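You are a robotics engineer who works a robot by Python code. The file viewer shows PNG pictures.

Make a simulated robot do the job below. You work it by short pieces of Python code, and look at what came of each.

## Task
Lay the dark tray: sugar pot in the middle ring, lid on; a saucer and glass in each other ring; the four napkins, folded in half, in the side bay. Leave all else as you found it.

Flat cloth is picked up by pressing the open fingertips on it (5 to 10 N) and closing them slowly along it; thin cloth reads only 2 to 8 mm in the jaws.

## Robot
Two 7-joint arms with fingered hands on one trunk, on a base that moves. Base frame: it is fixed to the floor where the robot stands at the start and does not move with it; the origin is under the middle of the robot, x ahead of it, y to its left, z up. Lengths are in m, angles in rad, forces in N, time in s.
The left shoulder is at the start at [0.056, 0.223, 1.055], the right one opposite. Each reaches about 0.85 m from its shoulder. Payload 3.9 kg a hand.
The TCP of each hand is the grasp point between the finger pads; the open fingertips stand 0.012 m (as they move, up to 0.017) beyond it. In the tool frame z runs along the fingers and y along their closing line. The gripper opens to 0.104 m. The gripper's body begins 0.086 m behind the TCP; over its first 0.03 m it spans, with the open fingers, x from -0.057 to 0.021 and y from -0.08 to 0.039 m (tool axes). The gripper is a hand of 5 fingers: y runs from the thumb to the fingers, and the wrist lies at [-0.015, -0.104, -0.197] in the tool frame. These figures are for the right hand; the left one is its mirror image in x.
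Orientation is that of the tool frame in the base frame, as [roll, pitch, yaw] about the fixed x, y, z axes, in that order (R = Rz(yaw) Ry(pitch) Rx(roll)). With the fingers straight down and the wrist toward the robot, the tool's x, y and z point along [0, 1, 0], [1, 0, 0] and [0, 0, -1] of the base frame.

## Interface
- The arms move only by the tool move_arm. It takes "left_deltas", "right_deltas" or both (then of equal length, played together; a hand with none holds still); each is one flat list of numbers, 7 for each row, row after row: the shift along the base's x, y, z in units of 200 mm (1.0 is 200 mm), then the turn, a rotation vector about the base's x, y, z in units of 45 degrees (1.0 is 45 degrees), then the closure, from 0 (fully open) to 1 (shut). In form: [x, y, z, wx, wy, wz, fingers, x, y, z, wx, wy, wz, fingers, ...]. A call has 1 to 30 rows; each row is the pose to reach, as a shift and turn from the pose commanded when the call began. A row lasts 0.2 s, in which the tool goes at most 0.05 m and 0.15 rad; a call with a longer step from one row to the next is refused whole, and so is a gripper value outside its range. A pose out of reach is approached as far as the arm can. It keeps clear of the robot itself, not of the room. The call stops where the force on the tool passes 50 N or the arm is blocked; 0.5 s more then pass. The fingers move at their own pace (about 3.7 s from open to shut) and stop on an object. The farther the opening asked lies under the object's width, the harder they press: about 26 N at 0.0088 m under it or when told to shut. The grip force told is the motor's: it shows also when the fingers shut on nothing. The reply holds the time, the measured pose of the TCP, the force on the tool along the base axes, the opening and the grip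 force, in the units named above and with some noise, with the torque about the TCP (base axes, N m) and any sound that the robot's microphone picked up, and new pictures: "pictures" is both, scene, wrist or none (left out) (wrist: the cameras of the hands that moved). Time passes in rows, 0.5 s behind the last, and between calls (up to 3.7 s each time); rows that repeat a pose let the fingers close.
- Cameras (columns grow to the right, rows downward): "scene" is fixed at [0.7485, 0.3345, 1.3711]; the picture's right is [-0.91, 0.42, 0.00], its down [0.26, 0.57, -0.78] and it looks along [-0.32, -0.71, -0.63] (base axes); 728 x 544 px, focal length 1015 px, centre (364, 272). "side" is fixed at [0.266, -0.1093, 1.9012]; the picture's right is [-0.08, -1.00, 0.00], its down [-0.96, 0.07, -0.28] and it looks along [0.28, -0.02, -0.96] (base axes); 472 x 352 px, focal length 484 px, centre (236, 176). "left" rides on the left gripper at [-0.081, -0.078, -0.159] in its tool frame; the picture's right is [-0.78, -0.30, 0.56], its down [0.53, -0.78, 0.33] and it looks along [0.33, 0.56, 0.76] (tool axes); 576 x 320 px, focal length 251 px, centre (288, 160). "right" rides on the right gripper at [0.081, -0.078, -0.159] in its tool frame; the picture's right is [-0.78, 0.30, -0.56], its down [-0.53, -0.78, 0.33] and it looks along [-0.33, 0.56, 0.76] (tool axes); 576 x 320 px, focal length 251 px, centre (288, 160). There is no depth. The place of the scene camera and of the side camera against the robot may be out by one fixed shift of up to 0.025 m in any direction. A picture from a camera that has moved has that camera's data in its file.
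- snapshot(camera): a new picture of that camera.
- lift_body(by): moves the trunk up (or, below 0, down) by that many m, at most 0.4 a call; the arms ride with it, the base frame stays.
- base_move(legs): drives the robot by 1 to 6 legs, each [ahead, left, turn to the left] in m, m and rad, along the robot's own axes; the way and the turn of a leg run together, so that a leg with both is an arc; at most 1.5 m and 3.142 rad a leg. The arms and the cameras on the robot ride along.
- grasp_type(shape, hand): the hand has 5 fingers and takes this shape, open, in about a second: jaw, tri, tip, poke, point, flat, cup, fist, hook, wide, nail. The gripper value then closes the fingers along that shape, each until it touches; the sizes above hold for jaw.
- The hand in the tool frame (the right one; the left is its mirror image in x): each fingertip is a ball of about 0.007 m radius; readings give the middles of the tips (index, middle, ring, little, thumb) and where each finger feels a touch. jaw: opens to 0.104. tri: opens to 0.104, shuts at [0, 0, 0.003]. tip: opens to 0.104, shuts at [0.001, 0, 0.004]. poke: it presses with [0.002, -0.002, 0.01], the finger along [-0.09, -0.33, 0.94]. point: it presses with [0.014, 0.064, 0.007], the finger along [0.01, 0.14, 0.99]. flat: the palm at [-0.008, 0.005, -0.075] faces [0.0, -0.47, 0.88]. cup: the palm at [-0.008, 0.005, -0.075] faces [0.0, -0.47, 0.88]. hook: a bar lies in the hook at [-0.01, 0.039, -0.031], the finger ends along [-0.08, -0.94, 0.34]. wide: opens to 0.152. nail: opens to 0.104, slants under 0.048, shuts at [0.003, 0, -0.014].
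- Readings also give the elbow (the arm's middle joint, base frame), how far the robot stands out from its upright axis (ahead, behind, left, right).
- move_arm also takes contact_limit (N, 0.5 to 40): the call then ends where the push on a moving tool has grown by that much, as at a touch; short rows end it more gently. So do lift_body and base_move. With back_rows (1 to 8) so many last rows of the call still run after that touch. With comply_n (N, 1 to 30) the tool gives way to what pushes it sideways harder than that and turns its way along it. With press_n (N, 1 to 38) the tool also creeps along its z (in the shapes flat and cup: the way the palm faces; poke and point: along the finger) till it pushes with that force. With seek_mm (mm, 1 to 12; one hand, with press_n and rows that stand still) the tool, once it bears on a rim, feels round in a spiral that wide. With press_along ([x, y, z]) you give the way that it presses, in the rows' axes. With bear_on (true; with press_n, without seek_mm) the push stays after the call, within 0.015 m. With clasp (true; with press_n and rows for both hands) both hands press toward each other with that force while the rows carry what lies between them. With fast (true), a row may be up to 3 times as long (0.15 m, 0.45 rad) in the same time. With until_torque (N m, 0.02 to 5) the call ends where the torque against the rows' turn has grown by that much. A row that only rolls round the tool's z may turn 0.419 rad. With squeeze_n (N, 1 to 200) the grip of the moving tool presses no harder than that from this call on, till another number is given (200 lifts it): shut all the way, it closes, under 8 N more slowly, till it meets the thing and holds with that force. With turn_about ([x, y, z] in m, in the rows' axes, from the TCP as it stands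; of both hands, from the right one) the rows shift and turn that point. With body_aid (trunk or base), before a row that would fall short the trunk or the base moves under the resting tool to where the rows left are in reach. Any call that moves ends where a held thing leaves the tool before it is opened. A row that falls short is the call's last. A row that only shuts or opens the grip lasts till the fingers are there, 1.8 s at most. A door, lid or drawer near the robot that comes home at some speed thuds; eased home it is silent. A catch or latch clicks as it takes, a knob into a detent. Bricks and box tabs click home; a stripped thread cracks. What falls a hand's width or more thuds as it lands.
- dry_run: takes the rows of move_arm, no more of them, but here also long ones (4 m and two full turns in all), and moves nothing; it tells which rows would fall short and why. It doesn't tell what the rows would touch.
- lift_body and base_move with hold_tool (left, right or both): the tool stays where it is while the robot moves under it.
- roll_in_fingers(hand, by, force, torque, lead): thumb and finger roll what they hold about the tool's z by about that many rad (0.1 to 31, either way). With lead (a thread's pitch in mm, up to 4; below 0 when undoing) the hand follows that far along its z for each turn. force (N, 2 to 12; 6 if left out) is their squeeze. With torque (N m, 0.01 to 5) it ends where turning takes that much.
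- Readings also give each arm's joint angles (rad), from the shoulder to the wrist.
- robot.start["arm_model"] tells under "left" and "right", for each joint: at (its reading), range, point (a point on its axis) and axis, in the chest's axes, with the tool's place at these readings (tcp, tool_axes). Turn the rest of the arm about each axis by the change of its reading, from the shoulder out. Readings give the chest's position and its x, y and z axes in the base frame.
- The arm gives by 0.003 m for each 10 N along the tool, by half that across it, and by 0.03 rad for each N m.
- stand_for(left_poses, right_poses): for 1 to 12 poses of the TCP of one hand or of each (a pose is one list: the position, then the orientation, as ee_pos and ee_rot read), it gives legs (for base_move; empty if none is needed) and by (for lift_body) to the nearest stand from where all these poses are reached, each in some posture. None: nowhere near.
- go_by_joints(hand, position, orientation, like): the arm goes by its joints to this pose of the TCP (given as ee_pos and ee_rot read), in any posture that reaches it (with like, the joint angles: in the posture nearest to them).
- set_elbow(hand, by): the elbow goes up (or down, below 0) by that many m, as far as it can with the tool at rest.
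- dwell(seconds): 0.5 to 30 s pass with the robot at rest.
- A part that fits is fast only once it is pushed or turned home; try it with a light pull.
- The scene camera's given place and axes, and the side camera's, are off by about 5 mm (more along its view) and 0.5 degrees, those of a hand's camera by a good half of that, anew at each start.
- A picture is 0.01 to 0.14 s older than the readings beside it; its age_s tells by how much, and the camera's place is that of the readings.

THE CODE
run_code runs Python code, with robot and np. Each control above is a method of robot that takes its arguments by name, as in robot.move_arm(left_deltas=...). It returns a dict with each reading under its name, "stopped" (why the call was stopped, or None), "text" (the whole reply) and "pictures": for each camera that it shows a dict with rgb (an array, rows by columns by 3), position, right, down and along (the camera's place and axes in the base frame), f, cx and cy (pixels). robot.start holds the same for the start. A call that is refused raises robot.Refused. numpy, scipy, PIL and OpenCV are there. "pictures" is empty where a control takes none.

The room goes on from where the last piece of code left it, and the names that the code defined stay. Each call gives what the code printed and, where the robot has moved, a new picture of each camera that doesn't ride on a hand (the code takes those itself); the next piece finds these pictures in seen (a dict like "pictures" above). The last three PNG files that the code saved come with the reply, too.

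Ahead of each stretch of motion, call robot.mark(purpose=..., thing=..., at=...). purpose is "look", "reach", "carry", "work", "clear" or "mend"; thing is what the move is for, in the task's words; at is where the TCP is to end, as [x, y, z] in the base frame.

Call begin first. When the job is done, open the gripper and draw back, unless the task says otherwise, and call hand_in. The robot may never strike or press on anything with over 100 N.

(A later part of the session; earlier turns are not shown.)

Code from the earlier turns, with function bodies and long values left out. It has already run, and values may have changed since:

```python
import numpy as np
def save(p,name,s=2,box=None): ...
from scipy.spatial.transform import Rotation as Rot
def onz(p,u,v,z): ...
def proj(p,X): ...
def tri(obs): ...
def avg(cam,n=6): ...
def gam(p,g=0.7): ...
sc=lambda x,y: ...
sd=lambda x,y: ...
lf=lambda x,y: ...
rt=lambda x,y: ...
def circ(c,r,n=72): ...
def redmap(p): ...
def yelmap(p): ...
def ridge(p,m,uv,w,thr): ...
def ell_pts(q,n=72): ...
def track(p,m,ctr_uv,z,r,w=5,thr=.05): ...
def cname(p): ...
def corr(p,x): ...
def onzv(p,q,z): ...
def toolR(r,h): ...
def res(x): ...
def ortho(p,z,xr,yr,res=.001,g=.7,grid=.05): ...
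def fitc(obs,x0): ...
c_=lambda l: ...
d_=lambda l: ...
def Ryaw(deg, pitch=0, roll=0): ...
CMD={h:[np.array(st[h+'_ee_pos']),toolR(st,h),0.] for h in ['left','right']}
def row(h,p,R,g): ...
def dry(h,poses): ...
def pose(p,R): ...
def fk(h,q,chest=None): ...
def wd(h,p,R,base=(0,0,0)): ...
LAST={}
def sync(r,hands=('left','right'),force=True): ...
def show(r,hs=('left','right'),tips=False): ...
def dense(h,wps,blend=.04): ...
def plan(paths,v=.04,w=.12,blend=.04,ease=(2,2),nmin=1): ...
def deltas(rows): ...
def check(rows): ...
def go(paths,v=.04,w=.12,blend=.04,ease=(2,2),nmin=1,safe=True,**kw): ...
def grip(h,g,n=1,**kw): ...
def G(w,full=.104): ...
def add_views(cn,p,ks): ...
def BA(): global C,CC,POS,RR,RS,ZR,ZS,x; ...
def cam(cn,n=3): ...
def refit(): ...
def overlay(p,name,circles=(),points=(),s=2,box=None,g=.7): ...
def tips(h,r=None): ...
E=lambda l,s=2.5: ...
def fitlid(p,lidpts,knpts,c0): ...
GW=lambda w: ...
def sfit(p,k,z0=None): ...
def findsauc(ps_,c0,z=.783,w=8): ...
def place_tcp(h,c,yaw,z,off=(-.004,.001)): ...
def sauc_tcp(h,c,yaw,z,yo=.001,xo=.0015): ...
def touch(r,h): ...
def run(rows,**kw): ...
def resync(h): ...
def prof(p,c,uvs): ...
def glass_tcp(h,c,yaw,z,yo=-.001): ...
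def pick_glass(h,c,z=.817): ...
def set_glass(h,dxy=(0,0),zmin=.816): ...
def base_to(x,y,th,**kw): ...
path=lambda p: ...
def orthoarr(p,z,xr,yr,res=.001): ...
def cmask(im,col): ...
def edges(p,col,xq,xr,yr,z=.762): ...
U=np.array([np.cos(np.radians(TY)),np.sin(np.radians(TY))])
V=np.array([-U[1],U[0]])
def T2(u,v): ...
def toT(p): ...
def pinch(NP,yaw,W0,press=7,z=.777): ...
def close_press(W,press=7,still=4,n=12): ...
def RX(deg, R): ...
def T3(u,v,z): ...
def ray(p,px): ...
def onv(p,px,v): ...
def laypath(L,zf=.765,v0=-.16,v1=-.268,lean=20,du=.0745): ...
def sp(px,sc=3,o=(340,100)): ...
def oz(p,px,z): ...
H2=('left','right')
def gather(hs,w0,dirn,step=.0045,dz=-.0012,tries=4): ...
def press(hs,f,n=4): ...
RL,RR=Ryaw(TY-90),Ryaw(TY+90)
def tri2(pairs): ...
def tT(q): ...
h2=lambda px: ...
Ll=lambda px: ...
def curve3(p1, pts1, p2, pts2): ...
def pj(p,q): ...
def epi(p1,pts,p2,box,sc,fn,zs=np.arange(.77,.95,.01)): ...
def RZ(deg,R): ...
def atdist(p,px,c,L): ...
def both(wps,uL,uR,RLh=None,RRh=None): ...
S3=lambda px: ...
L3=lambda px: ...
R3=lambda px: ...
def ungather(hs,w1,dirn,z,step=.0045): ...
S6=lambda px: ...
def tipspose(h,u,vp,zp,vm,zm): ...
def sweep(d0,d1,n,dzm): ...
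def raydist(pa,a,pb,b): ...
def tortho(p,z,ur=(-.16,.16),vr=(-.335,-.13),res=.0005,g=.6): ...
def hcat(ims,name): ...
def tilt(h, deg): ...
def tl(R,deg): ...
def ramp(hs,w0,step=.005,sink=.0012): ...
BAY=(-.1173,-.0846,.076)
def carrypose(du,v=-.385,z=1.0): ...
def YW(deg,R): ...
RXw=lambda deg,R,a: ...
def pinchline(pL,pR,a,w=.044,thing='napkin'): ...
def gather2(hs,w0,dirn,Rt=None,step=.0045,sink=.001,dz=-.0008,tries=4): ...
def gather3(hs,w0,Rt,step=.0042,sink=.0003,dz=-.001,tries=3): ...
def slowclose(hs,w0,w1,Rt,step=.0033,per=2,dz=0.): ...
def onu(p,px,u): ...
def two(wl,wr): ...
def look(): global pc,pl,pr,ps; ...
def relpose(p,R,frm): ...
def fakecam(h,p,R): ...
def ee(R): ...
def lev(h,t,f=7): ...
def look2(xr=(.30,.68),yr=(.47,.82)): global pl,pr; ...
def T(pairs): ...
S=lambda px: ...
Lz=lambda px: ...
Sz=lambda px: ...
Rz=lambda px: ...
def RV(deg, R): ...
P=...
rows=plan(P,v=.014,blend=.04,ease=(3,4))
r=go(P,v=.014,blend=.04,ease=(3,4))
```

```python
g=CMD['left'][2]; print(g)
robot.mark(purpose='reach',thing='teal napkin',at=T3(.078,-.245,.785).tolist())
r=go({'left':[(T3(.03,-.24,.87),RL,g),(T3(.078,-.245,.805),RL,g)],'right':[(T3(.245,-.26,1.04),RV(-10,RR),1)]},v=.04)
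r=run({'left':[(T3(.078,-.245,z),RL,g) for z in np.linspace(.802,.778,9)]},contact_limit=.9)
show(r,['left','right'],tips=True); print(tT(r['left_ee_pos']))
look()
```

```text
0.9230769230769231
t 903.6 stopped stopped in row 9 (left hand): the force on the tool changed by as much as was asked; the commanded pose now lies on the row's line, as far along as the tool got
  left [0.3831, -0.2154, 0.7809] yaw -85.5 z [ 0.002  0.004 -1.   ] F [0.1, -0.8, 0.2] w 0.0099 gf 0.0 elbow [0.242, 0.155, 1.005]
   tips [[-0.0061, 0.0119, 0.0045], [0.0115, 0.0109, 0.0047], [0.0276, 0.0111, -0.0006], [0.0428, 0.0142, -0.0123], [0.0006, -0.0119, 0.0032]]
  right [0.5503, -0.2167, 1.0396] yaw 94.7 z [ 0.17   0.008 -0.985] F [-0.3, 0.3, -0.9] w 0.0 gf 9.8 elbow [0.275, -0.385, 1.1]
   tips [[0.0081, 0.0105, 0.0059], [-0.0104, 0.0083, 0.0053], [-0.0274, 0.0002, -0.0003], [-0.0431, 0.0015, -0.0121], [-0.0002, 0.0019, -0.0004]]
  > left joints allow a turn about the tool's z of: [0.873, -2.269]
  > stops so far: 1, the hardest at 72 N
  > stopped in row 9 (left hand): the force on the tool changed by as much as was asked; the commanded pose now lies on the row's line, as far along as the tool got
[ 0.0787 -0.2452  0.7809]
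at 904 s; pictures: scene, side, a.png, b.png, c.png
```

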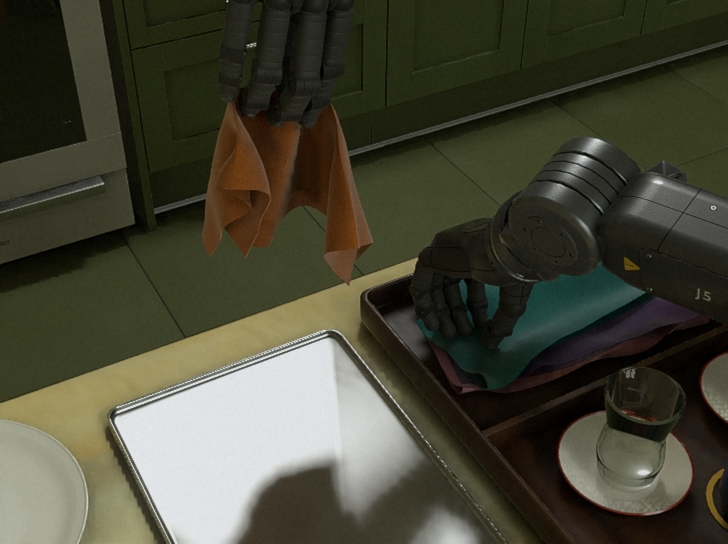

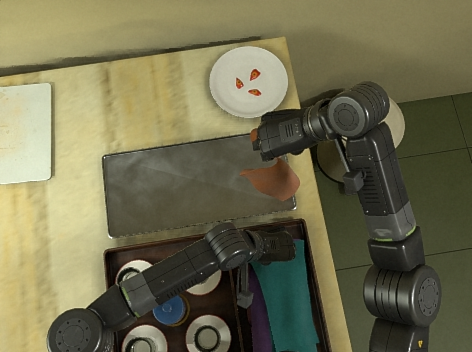

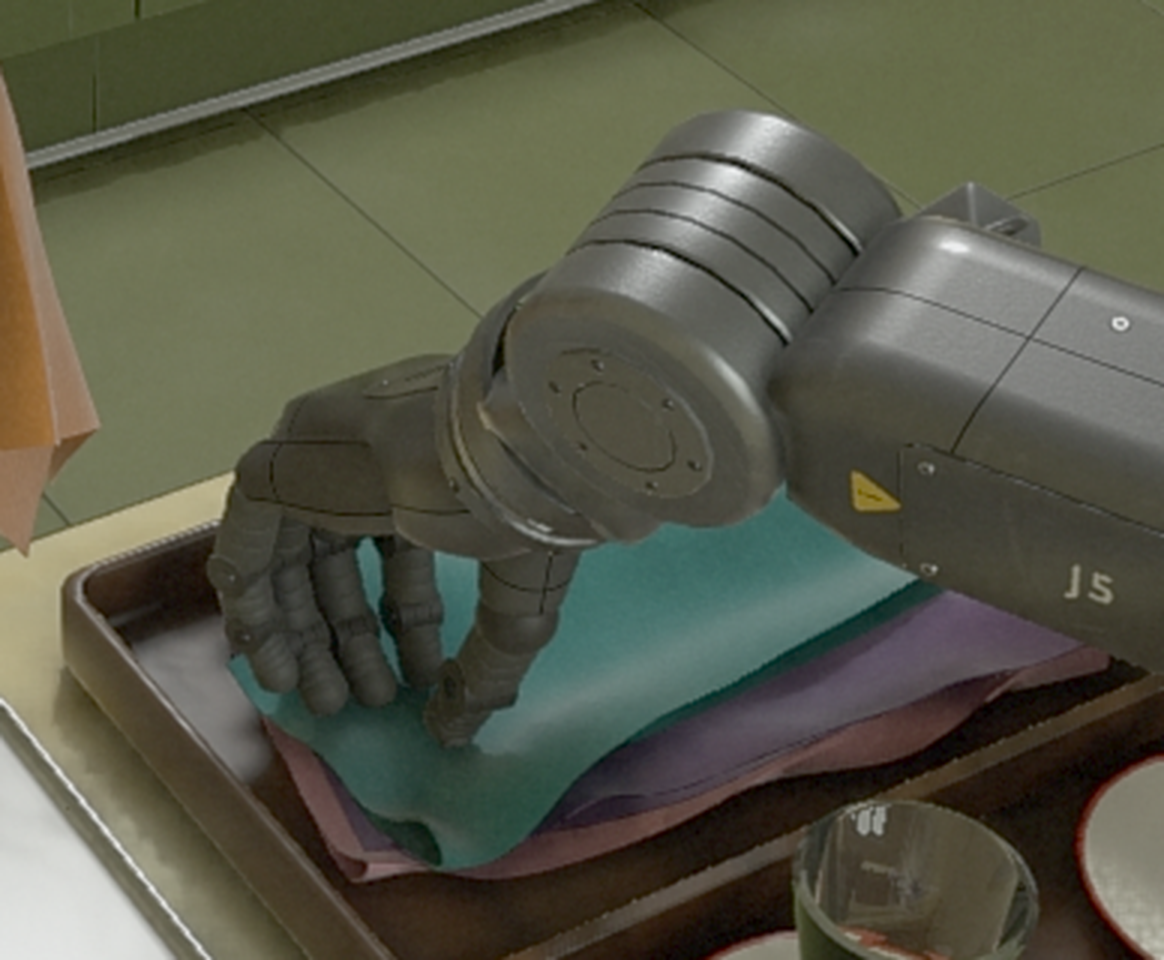

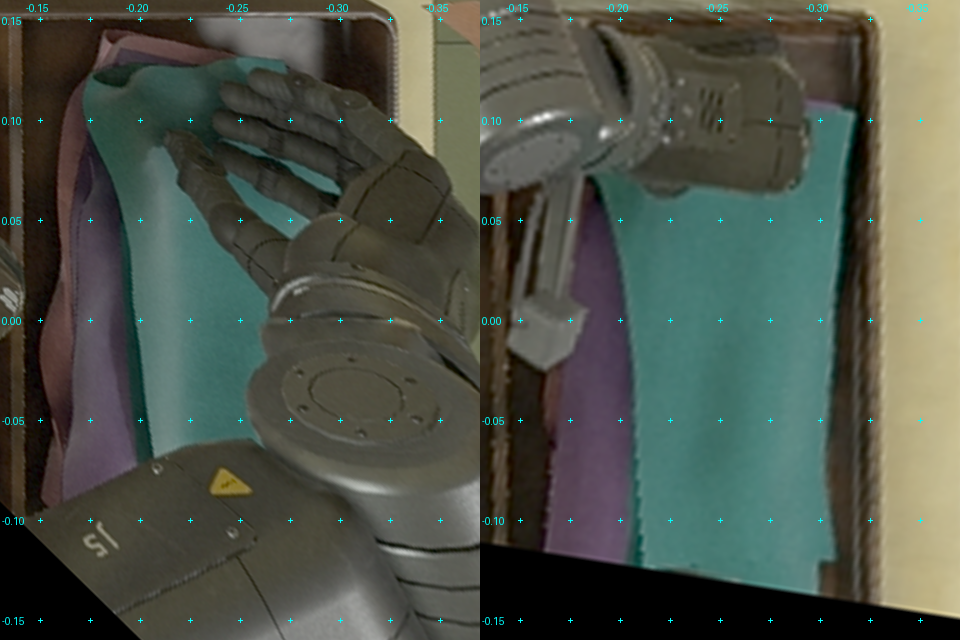

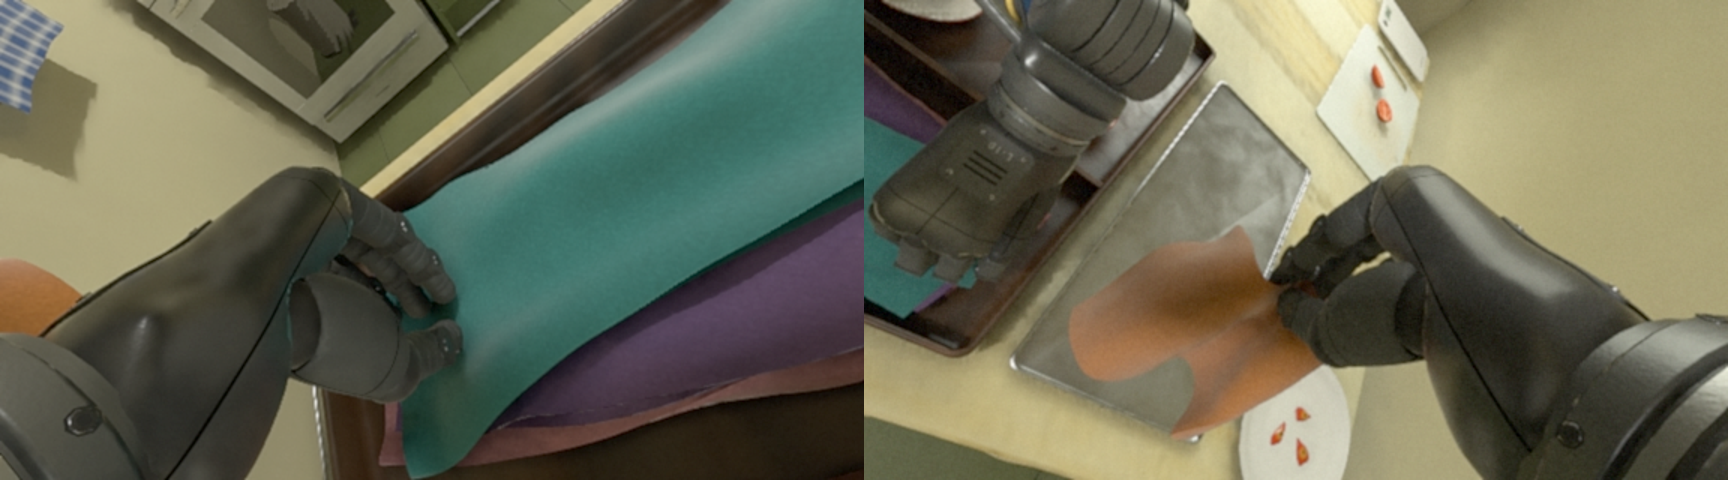

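```python
robot.mark(purpose='work',thing='teal napkin',at=T3(.071,-.271,.782).tolist())
r=go({'left':[(T3(.071,-.271,.7818),RL,g)]},v=.005,contact_limit=6)
show(r,['left']); print(tT(r['left_ee_pos']))
robot.mark(purpose='clear',thing='teal napkin',at=T3(-.11,-.21,.95).tolist())
r=go({'left':[(T3(.071,-.271,.83),RL,g),(T3(-.11,-.21,.95),RL,g)]},v=.04,blend=.03)
look()
```

```text
t 904.7 stopped stopped in row 2 (left hand): the held thing left the tool; the commanded pose is now the measured one
  left [0.3819, -0.2176, 0.7814] yaw -85.5 z [ 0.002  0.004 -1.   ] F [0.2, -0.8, 0.0] w 0.0061 gf 0.1 elbow [0.242, 0.154, 1.005]
  > left joints allow a turn about the tool's z of: [0.873, -2.269]
  > stops so far: 1, the hardest at 72 N
  > stopped in row 2 (left hand): the held thing left the tool; the commanded pose is now the measured one
[ 0.0773 -0.2473  0.7814]
at 907 s; pictures: scene, side, a.png, b.png, c.png
```

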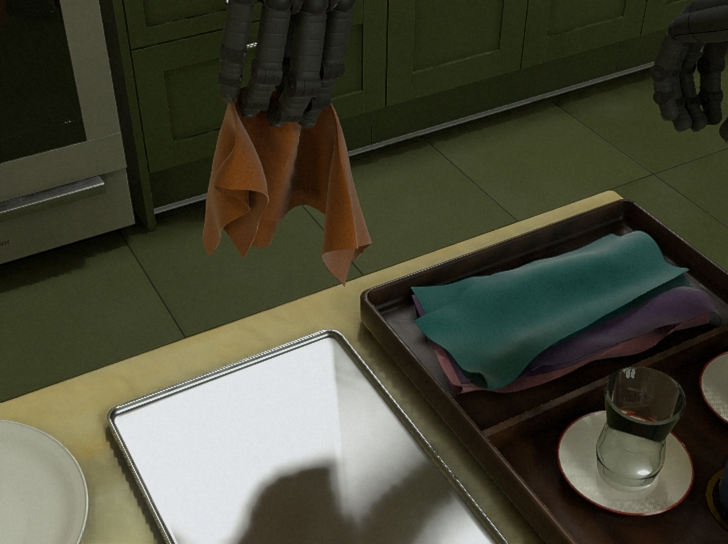

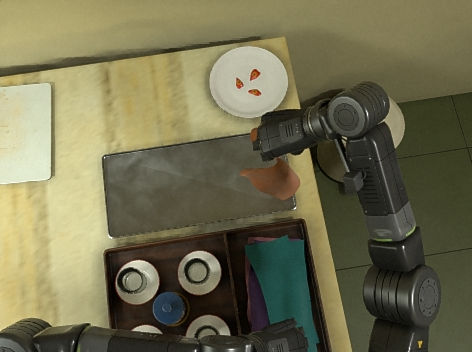

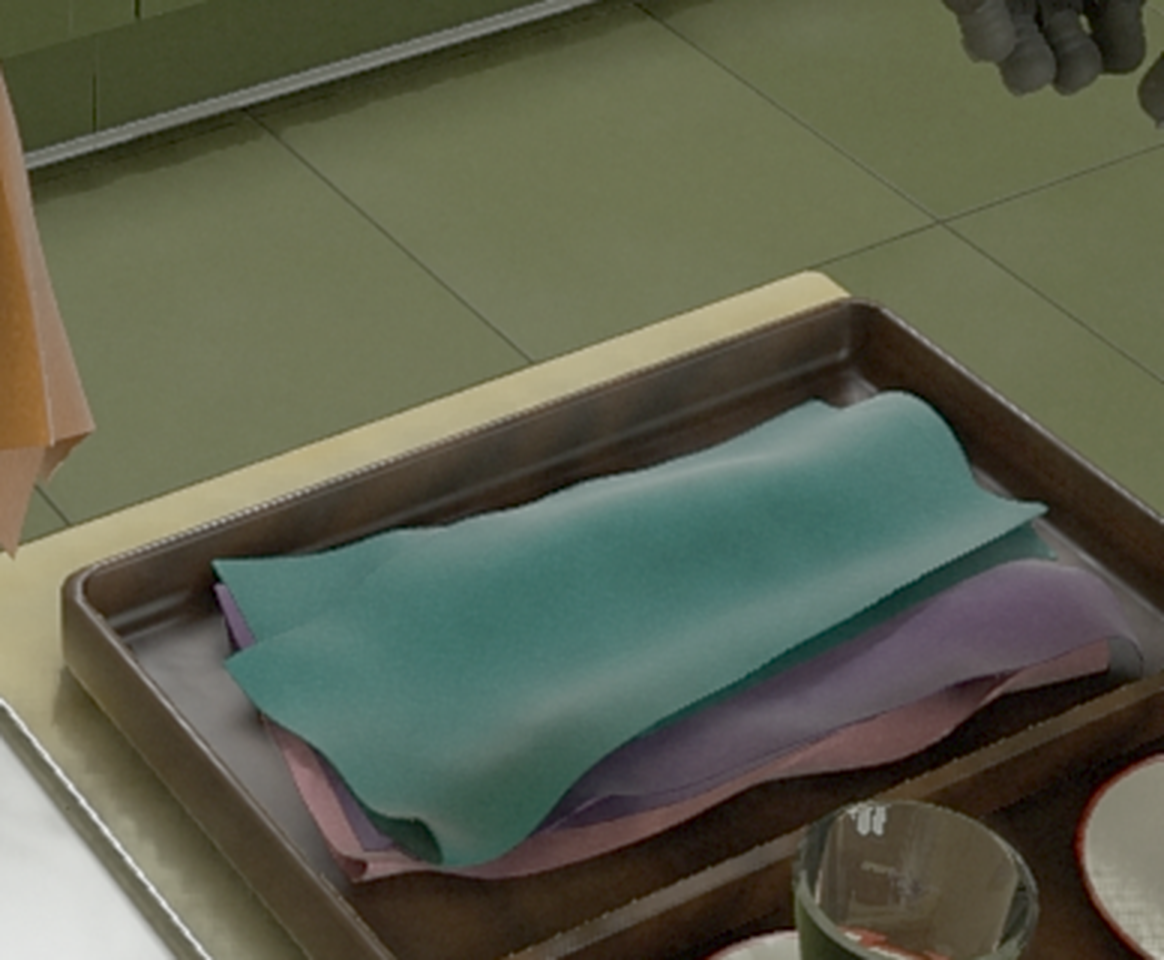

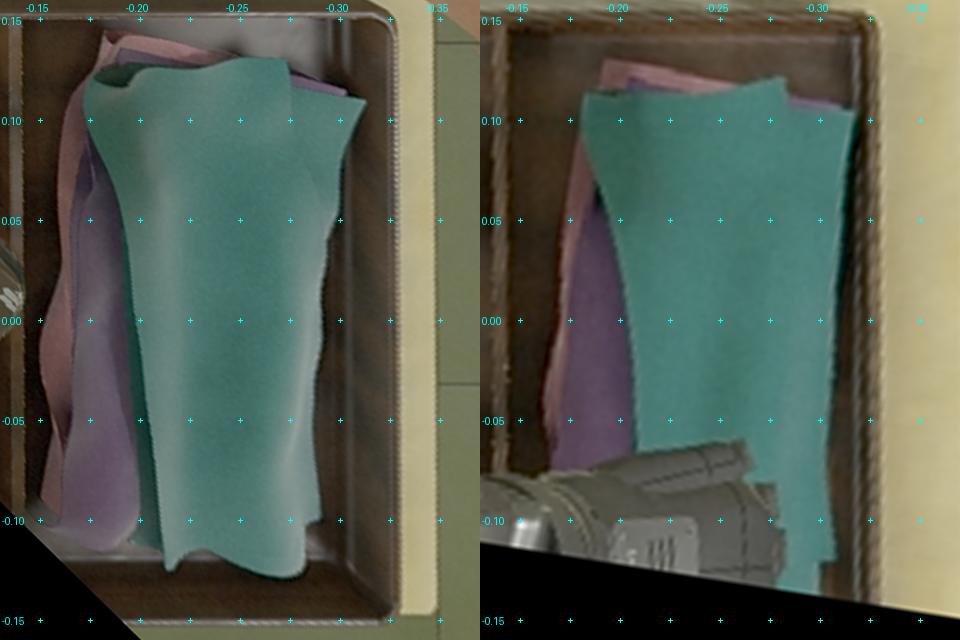

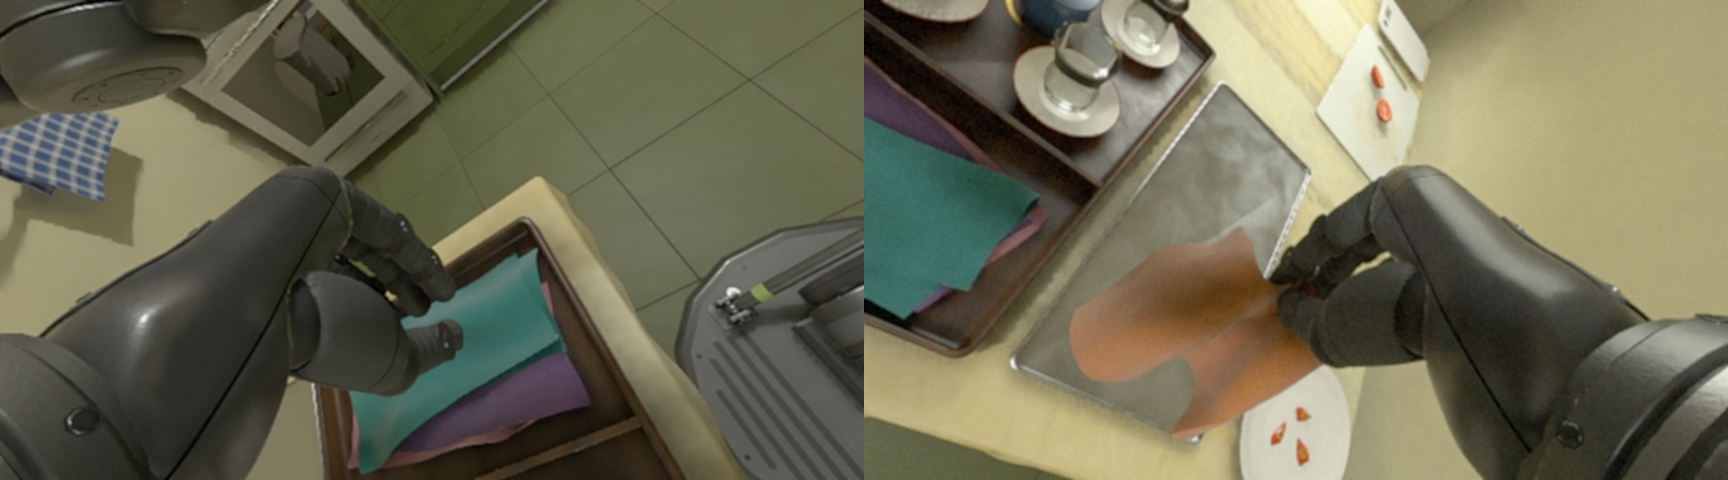

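```python
g=G(.02)
robot.mark(purpose='mend',thing='teal napkin',at=T3(.071,-.266,.782).tolist())
r=go({'left':[(T3(.03,-.24,.87),RL,g),(T3(.078,-.24,.798),RL,g)]},v=.04)
r=run({'left':[(T3(.078,-.24,z),RL,g) for z in np.linspace(.795,.7812,6)]},contact_limit=1.5)
show(r,['left']); print(tT(r['left_ee_pos']))
z=r['left_ee_pos'][2]
if z<.784:
    r=go({'left':[(T3(.071,-.266,.7815),RL,g)]},v=.005,contact_limit=6)
    show(r,['left']); print(tT(r['left_ee_pos']))
look()
```

```text
t 911.0 stopped None
  left [0.3816, -0.2104, 0.7813] yaw -85.5 z [ 0.002  0.004 -1.   ] F [0.3, -1.0, -0.3] w 0.019 gf 0.0 elbow [0.241, 0.161, 1.001]
  > left joints allow a turn about the tool's z of: [0.873, -2.269]
  > stops so far: 1, the hardest at 72 N
[ 0.0776 -0.2401  0.7813]
t 912.9 stopped None
  left [0.377, -0.2369, 0.7813] yaw -85.5 z [ 0.002  0.004 -1.   ] F [0.1, -0.4, -0.4] w 0.019 gf 0.0 elbow [0.243, 0.138, 1.005]
  > left joints allow a turn about the tool's z of: [0.873, -2.094]
  > stops so far: 1, the hardest at 72 N
[ 0.0709 -0.2661  0.7813]
at 913 s; pictures: scene, side, a.png, b.png, c.png
```

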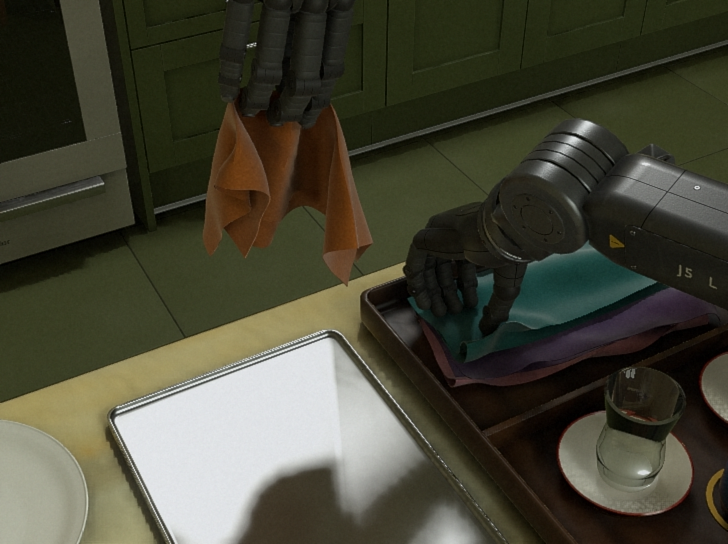

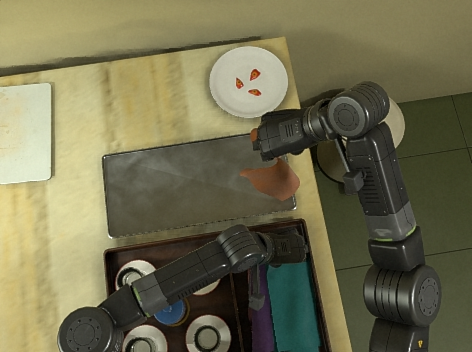

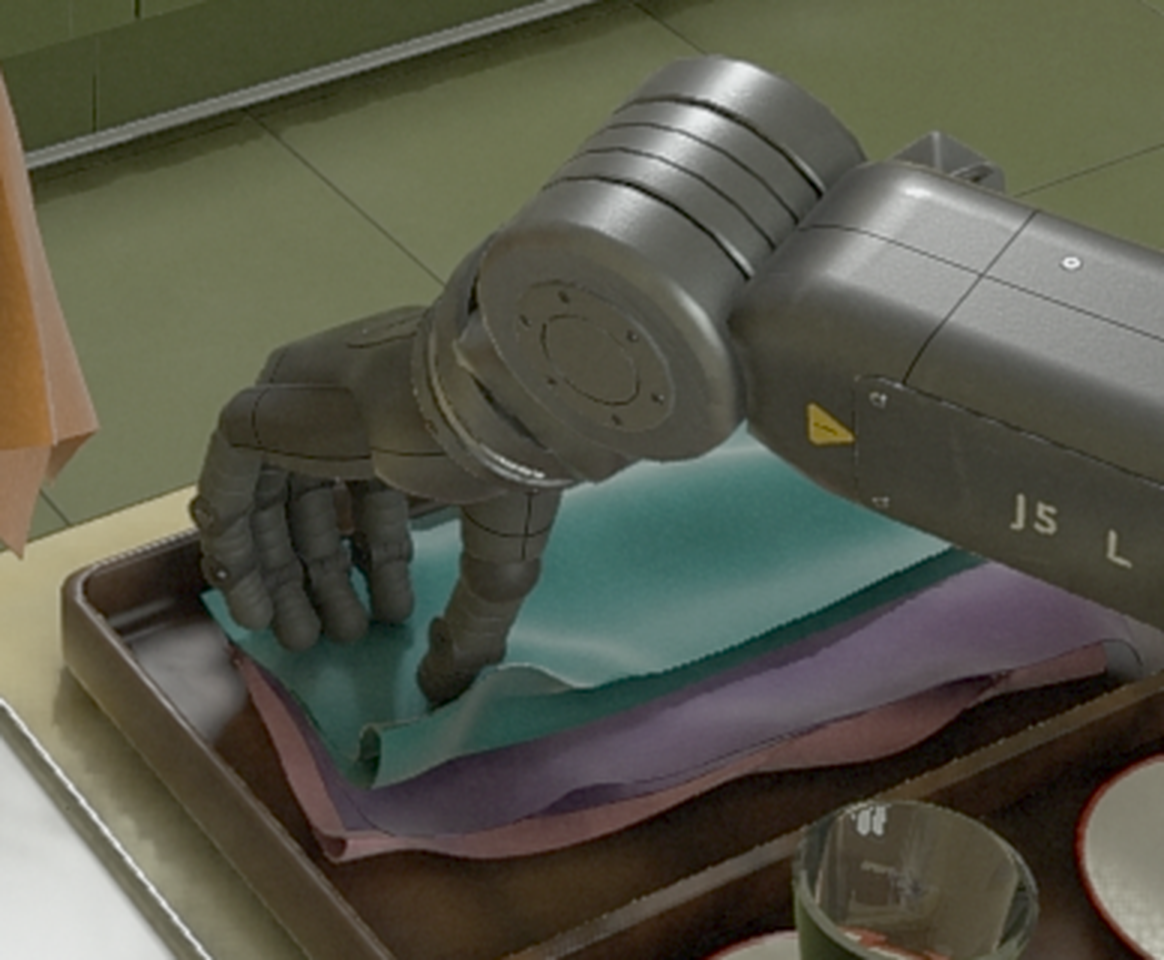

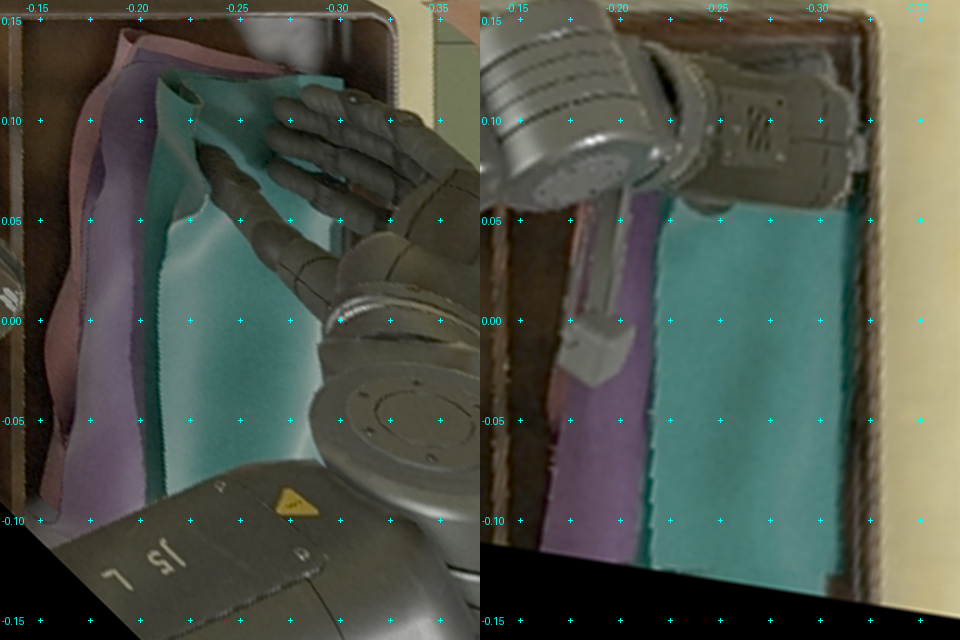

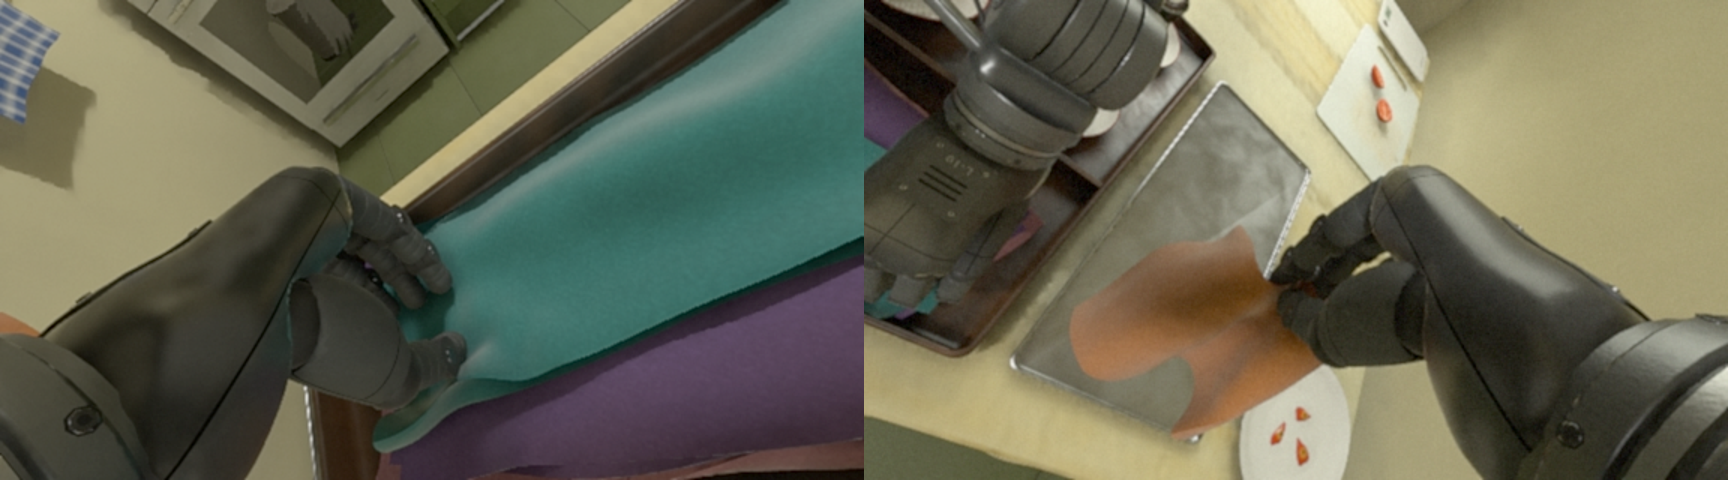

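```python
robot.mark(purpose='clear',thing='teal napkin',at=T3(-.11,-.21,.95).tolist())
r=go({'left':[(T3(.071,-.266,.83),RL,g),(T3(-.11,-.21,.95),RL,g)]},v=.04,blend=.03)
look()
```

```text
at 915 s; pictures: scene, side, a.png, b.png, c.png
```

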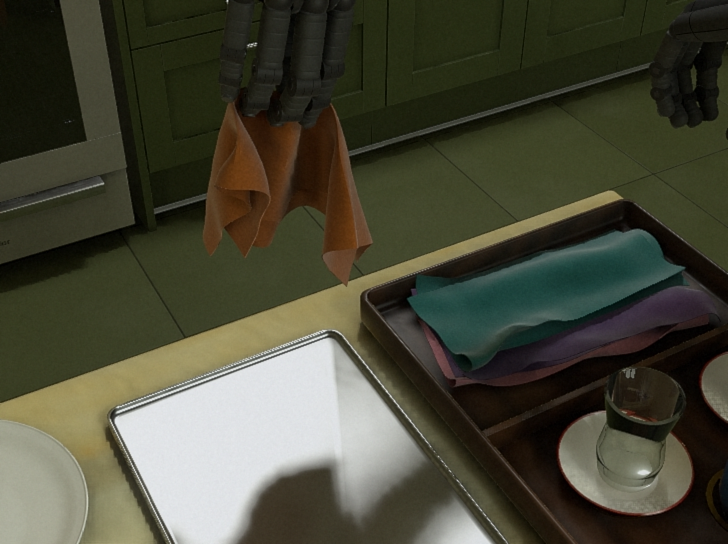

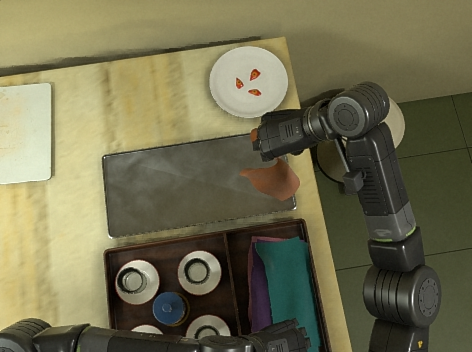

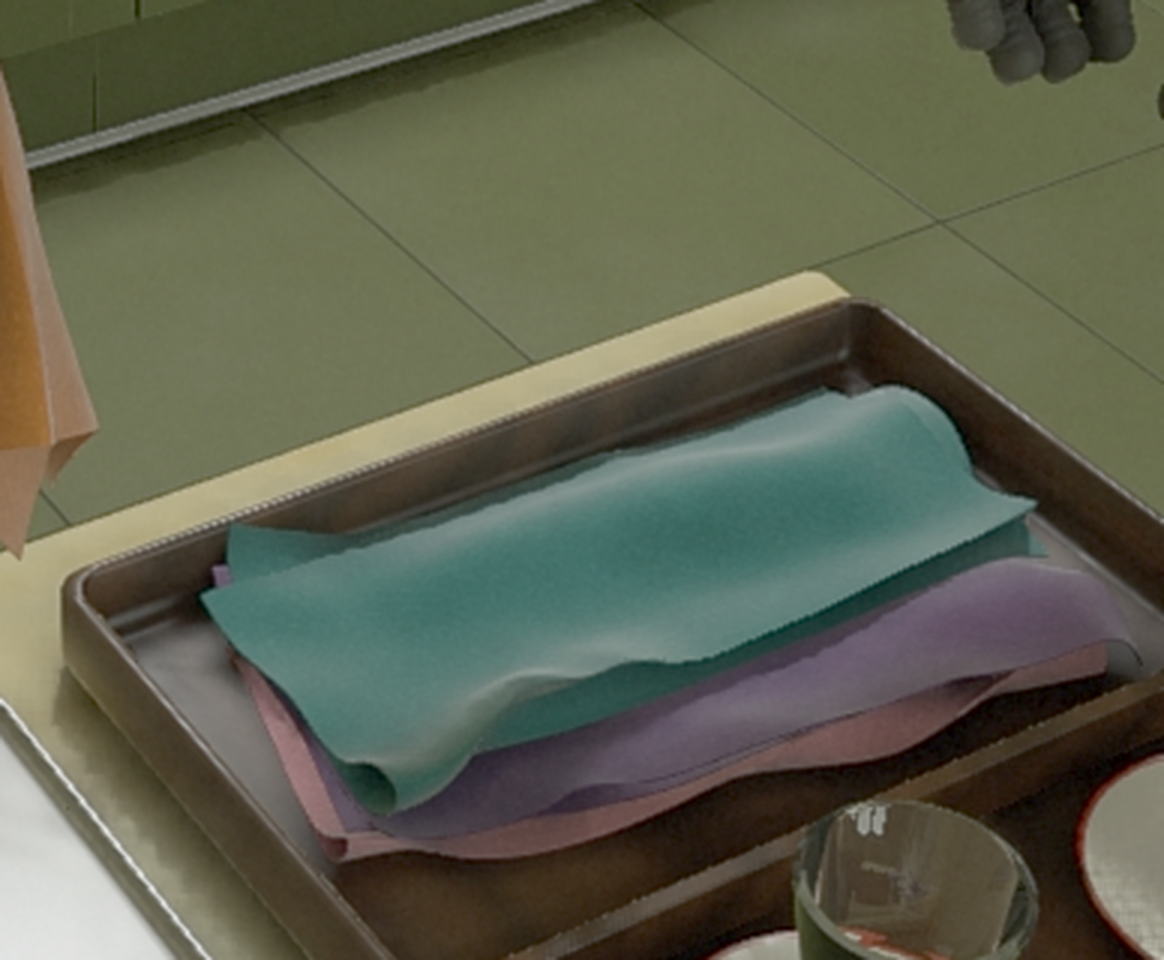

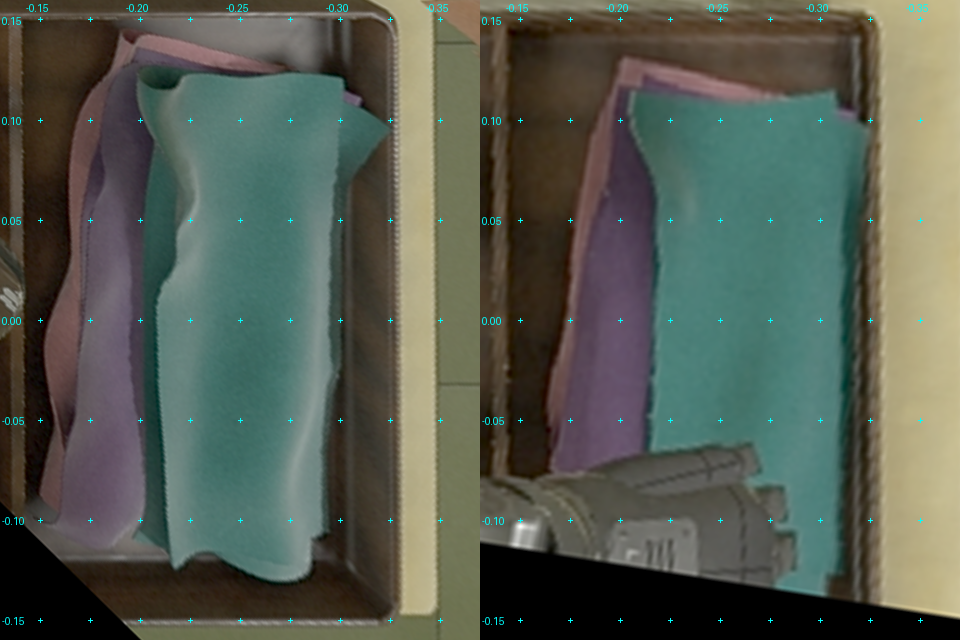

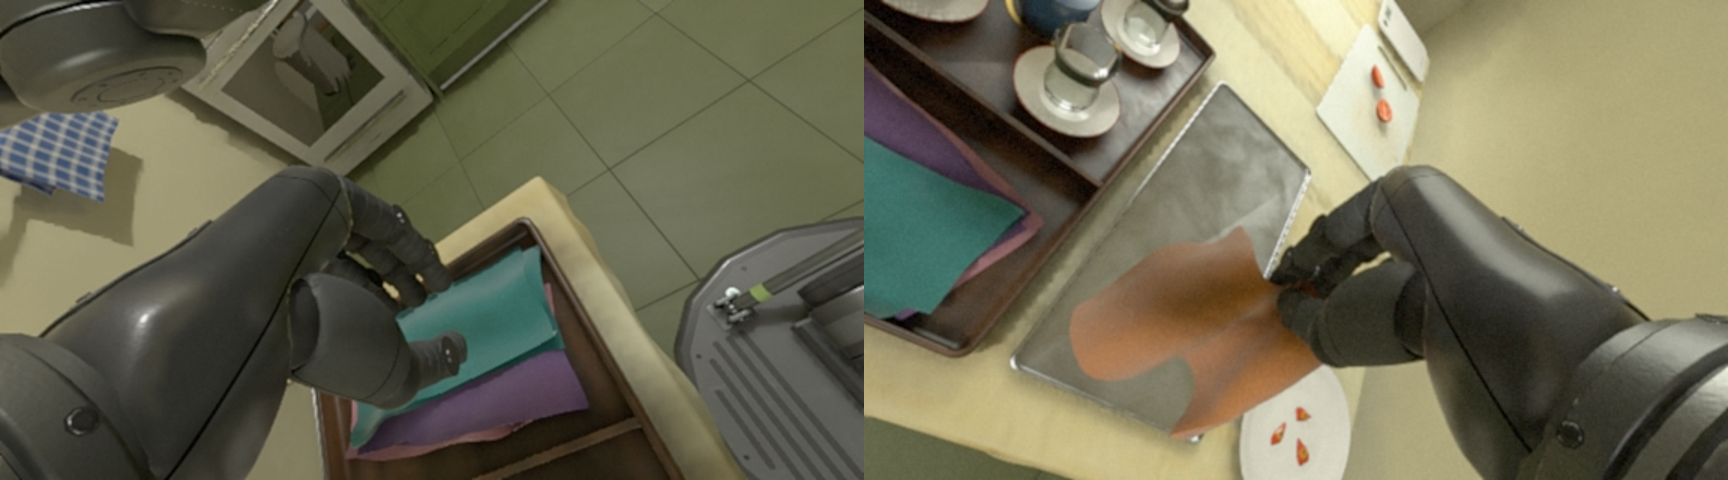

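```python
pc=cam('scene',4); ps=cam('side',4); pr=cam('right',4)
save(gam(pc,.55),'a.png',5,(180,70,400,300))
save(gam(ps,.7),'b.png',8,(220,110,330,220))
save(gam(pr,.7),'c.png',4,(110,120,360,310))
print(LAST['r']['text'])
print(robot.start['arm_model'])
```

```text
t: 915.2
left_ee_pos: [0.1915, -0.1952, 0.9503]
left_ee_rot: [-3.138, -0.004, 0.08]
left_ft_force: [-0.1, -0.8, -0.4]
left_torque: [0.09, -0.01, -0.01]
left_grip_width: 0.019
left_gripper_force: 0.1
left_shape: jaw
left_fingertips: [[-0.0058, 0.0172, 0.0043], [0.0118, 0.0167, 0.0035], [0.0279, 0.0173, 0.0002], [0.0433, 0.019, -0.0117], [0.0004, -0.0179, 0.0032]]
left_joint angles: [1.946, 0.232, -1.447, 2.042, 1.651, -1.007, 0.3]
left_elbow: [0.228, 0.211, 1.127]
right_ee_pos: [0.5501, -0.2167, 1.0396]
right_ee_rot: [-3.136, 0.171, -3.059]
right_ft_force: [0.1, 0.3, -0.8]
right_torque: [0.01, 0.0, 0.01]
right_grip_width: 0.0
right_gripper_force: 9.8
right_shape: jaw
right_fingertips: [[0.0081, 0.0105, 0.0059], [-0.0104, 0.0083, 0.0053], [-0.0274, 0.0002, -0.0003], [-0.0431, 0.0015, -0.0121], [-0.0002, 0.0019, -0.0004]]
right_joint angles: [1.834, 0.34, -0.874, 0.67, 1.607, -1.726, -1.206]
right_elbow: [0.275, -0.385, 1.101]
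left joints allow a turn about the tool's z of: [2.443, -1.92]
trunk travel left (down, up): [-0.179, 0.213]
robot x, y, heading: [-0.1178, -0.0942, 0.09]
stands out: [0.71, 0.42, 0.34, 0.39]
chest position: [-0.0989, -0.0987, 1.0615]
chest axes: [[0.983, 0.0855, -0.1625], [-0.0865, 0.9963, 0.0009], [0.162, 0.0132, 0.9867]]
stops so far: 1, the hardest at 72 N
{'left': {'at': [1.81479, 0.6641, -1.3446, 2.17032, 1.13289, -1.70047, 1.42663], 'range': [[-1.15192, 2.96706], [-0.40143, 2.56563], [-2.56563, 2.56563], [0.03491, 2.51327], [-2.86234, 2.86234], [-2.00713, 2.00713], [-3.00197, 3.00197]], 'point': [[0.0384, 0.1546, 0.0003], [0.0384, 0.2241, 0.0002], [0.1135, 0.2847, 0.019], [0.2992, 0.4107, 0.07], [0.3183, 0.3173, 0.0959], [0.3193, 0.1155, 0.1357], [0.3591, 0.1155, 0.0977]], 'axis': [[-0.0002, -1.0, 0.001], [-0.243, 0.001, 0.97], [-0.764, -0.6164, -0.1907], [0.3709, -0.1776, -0.9115], [-0.005, 0.9812, -0.1932], [-0.6838, -0.1443, -0.7153], [-0.7229, 0.0006, 0.6909]], 'slides': [False, False, False, False, False, False, False], 'tcp': [0.4542, 0.1004, -0.0421], 'tool_axes': [[0.0, 1.0, -0.0008], [0.9869, 0.0001, 0.1615], [0.1615, -0.0008, -0.9869]]}, 'right': {'at': [1.10811, 1.21807, -0.41364, 2.12407, 1.23517, -1.67028, 0.6627], 'range': [[-1.15192, 2.96706], [-0.40143, 2.56563], [-2.56563, 2.56563], [0.03491, 2.51327], [-2.86234, 2.86234], [-2.00713, 2.00713], [-3.00197, 3.00197]], 'point': [[0.0383, -0.1525, 0.0006], [0.0383, -0.222, 0.0007], [0.0687, -0.3142, -0.0144], [0.1545, -0.5267, -0.0364], [0.2133, -0.482, 0.0293], [0.3102, -0.3562, 0.1599], [0.35, -0.3563, 0.1219]], 'axis': [[-0.0002, -1.0, 0.001], [-0.4451, -0.0008, -0.8955], [0.3092, -0.9386, -0.1528], [-0.5907, -0.3155, 0.7426], [0.4716, 0.6118, 0.6351], [0.4236, -0.7888, 0.4454], [0.7228, -0.002, -0.6911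]], 'slides': [False, False, False, False, False, False, False], 'tcp': [0.4452, -0.3416, -0.0179], 'tool_axes': [[0.002, 1.0, -0.0009], [0.9869, -0.0018, 0.1614], [0.1614, -0.0012, -0.9869]]}}
at 915 s; pictures: a.png, b.png, c.png
```

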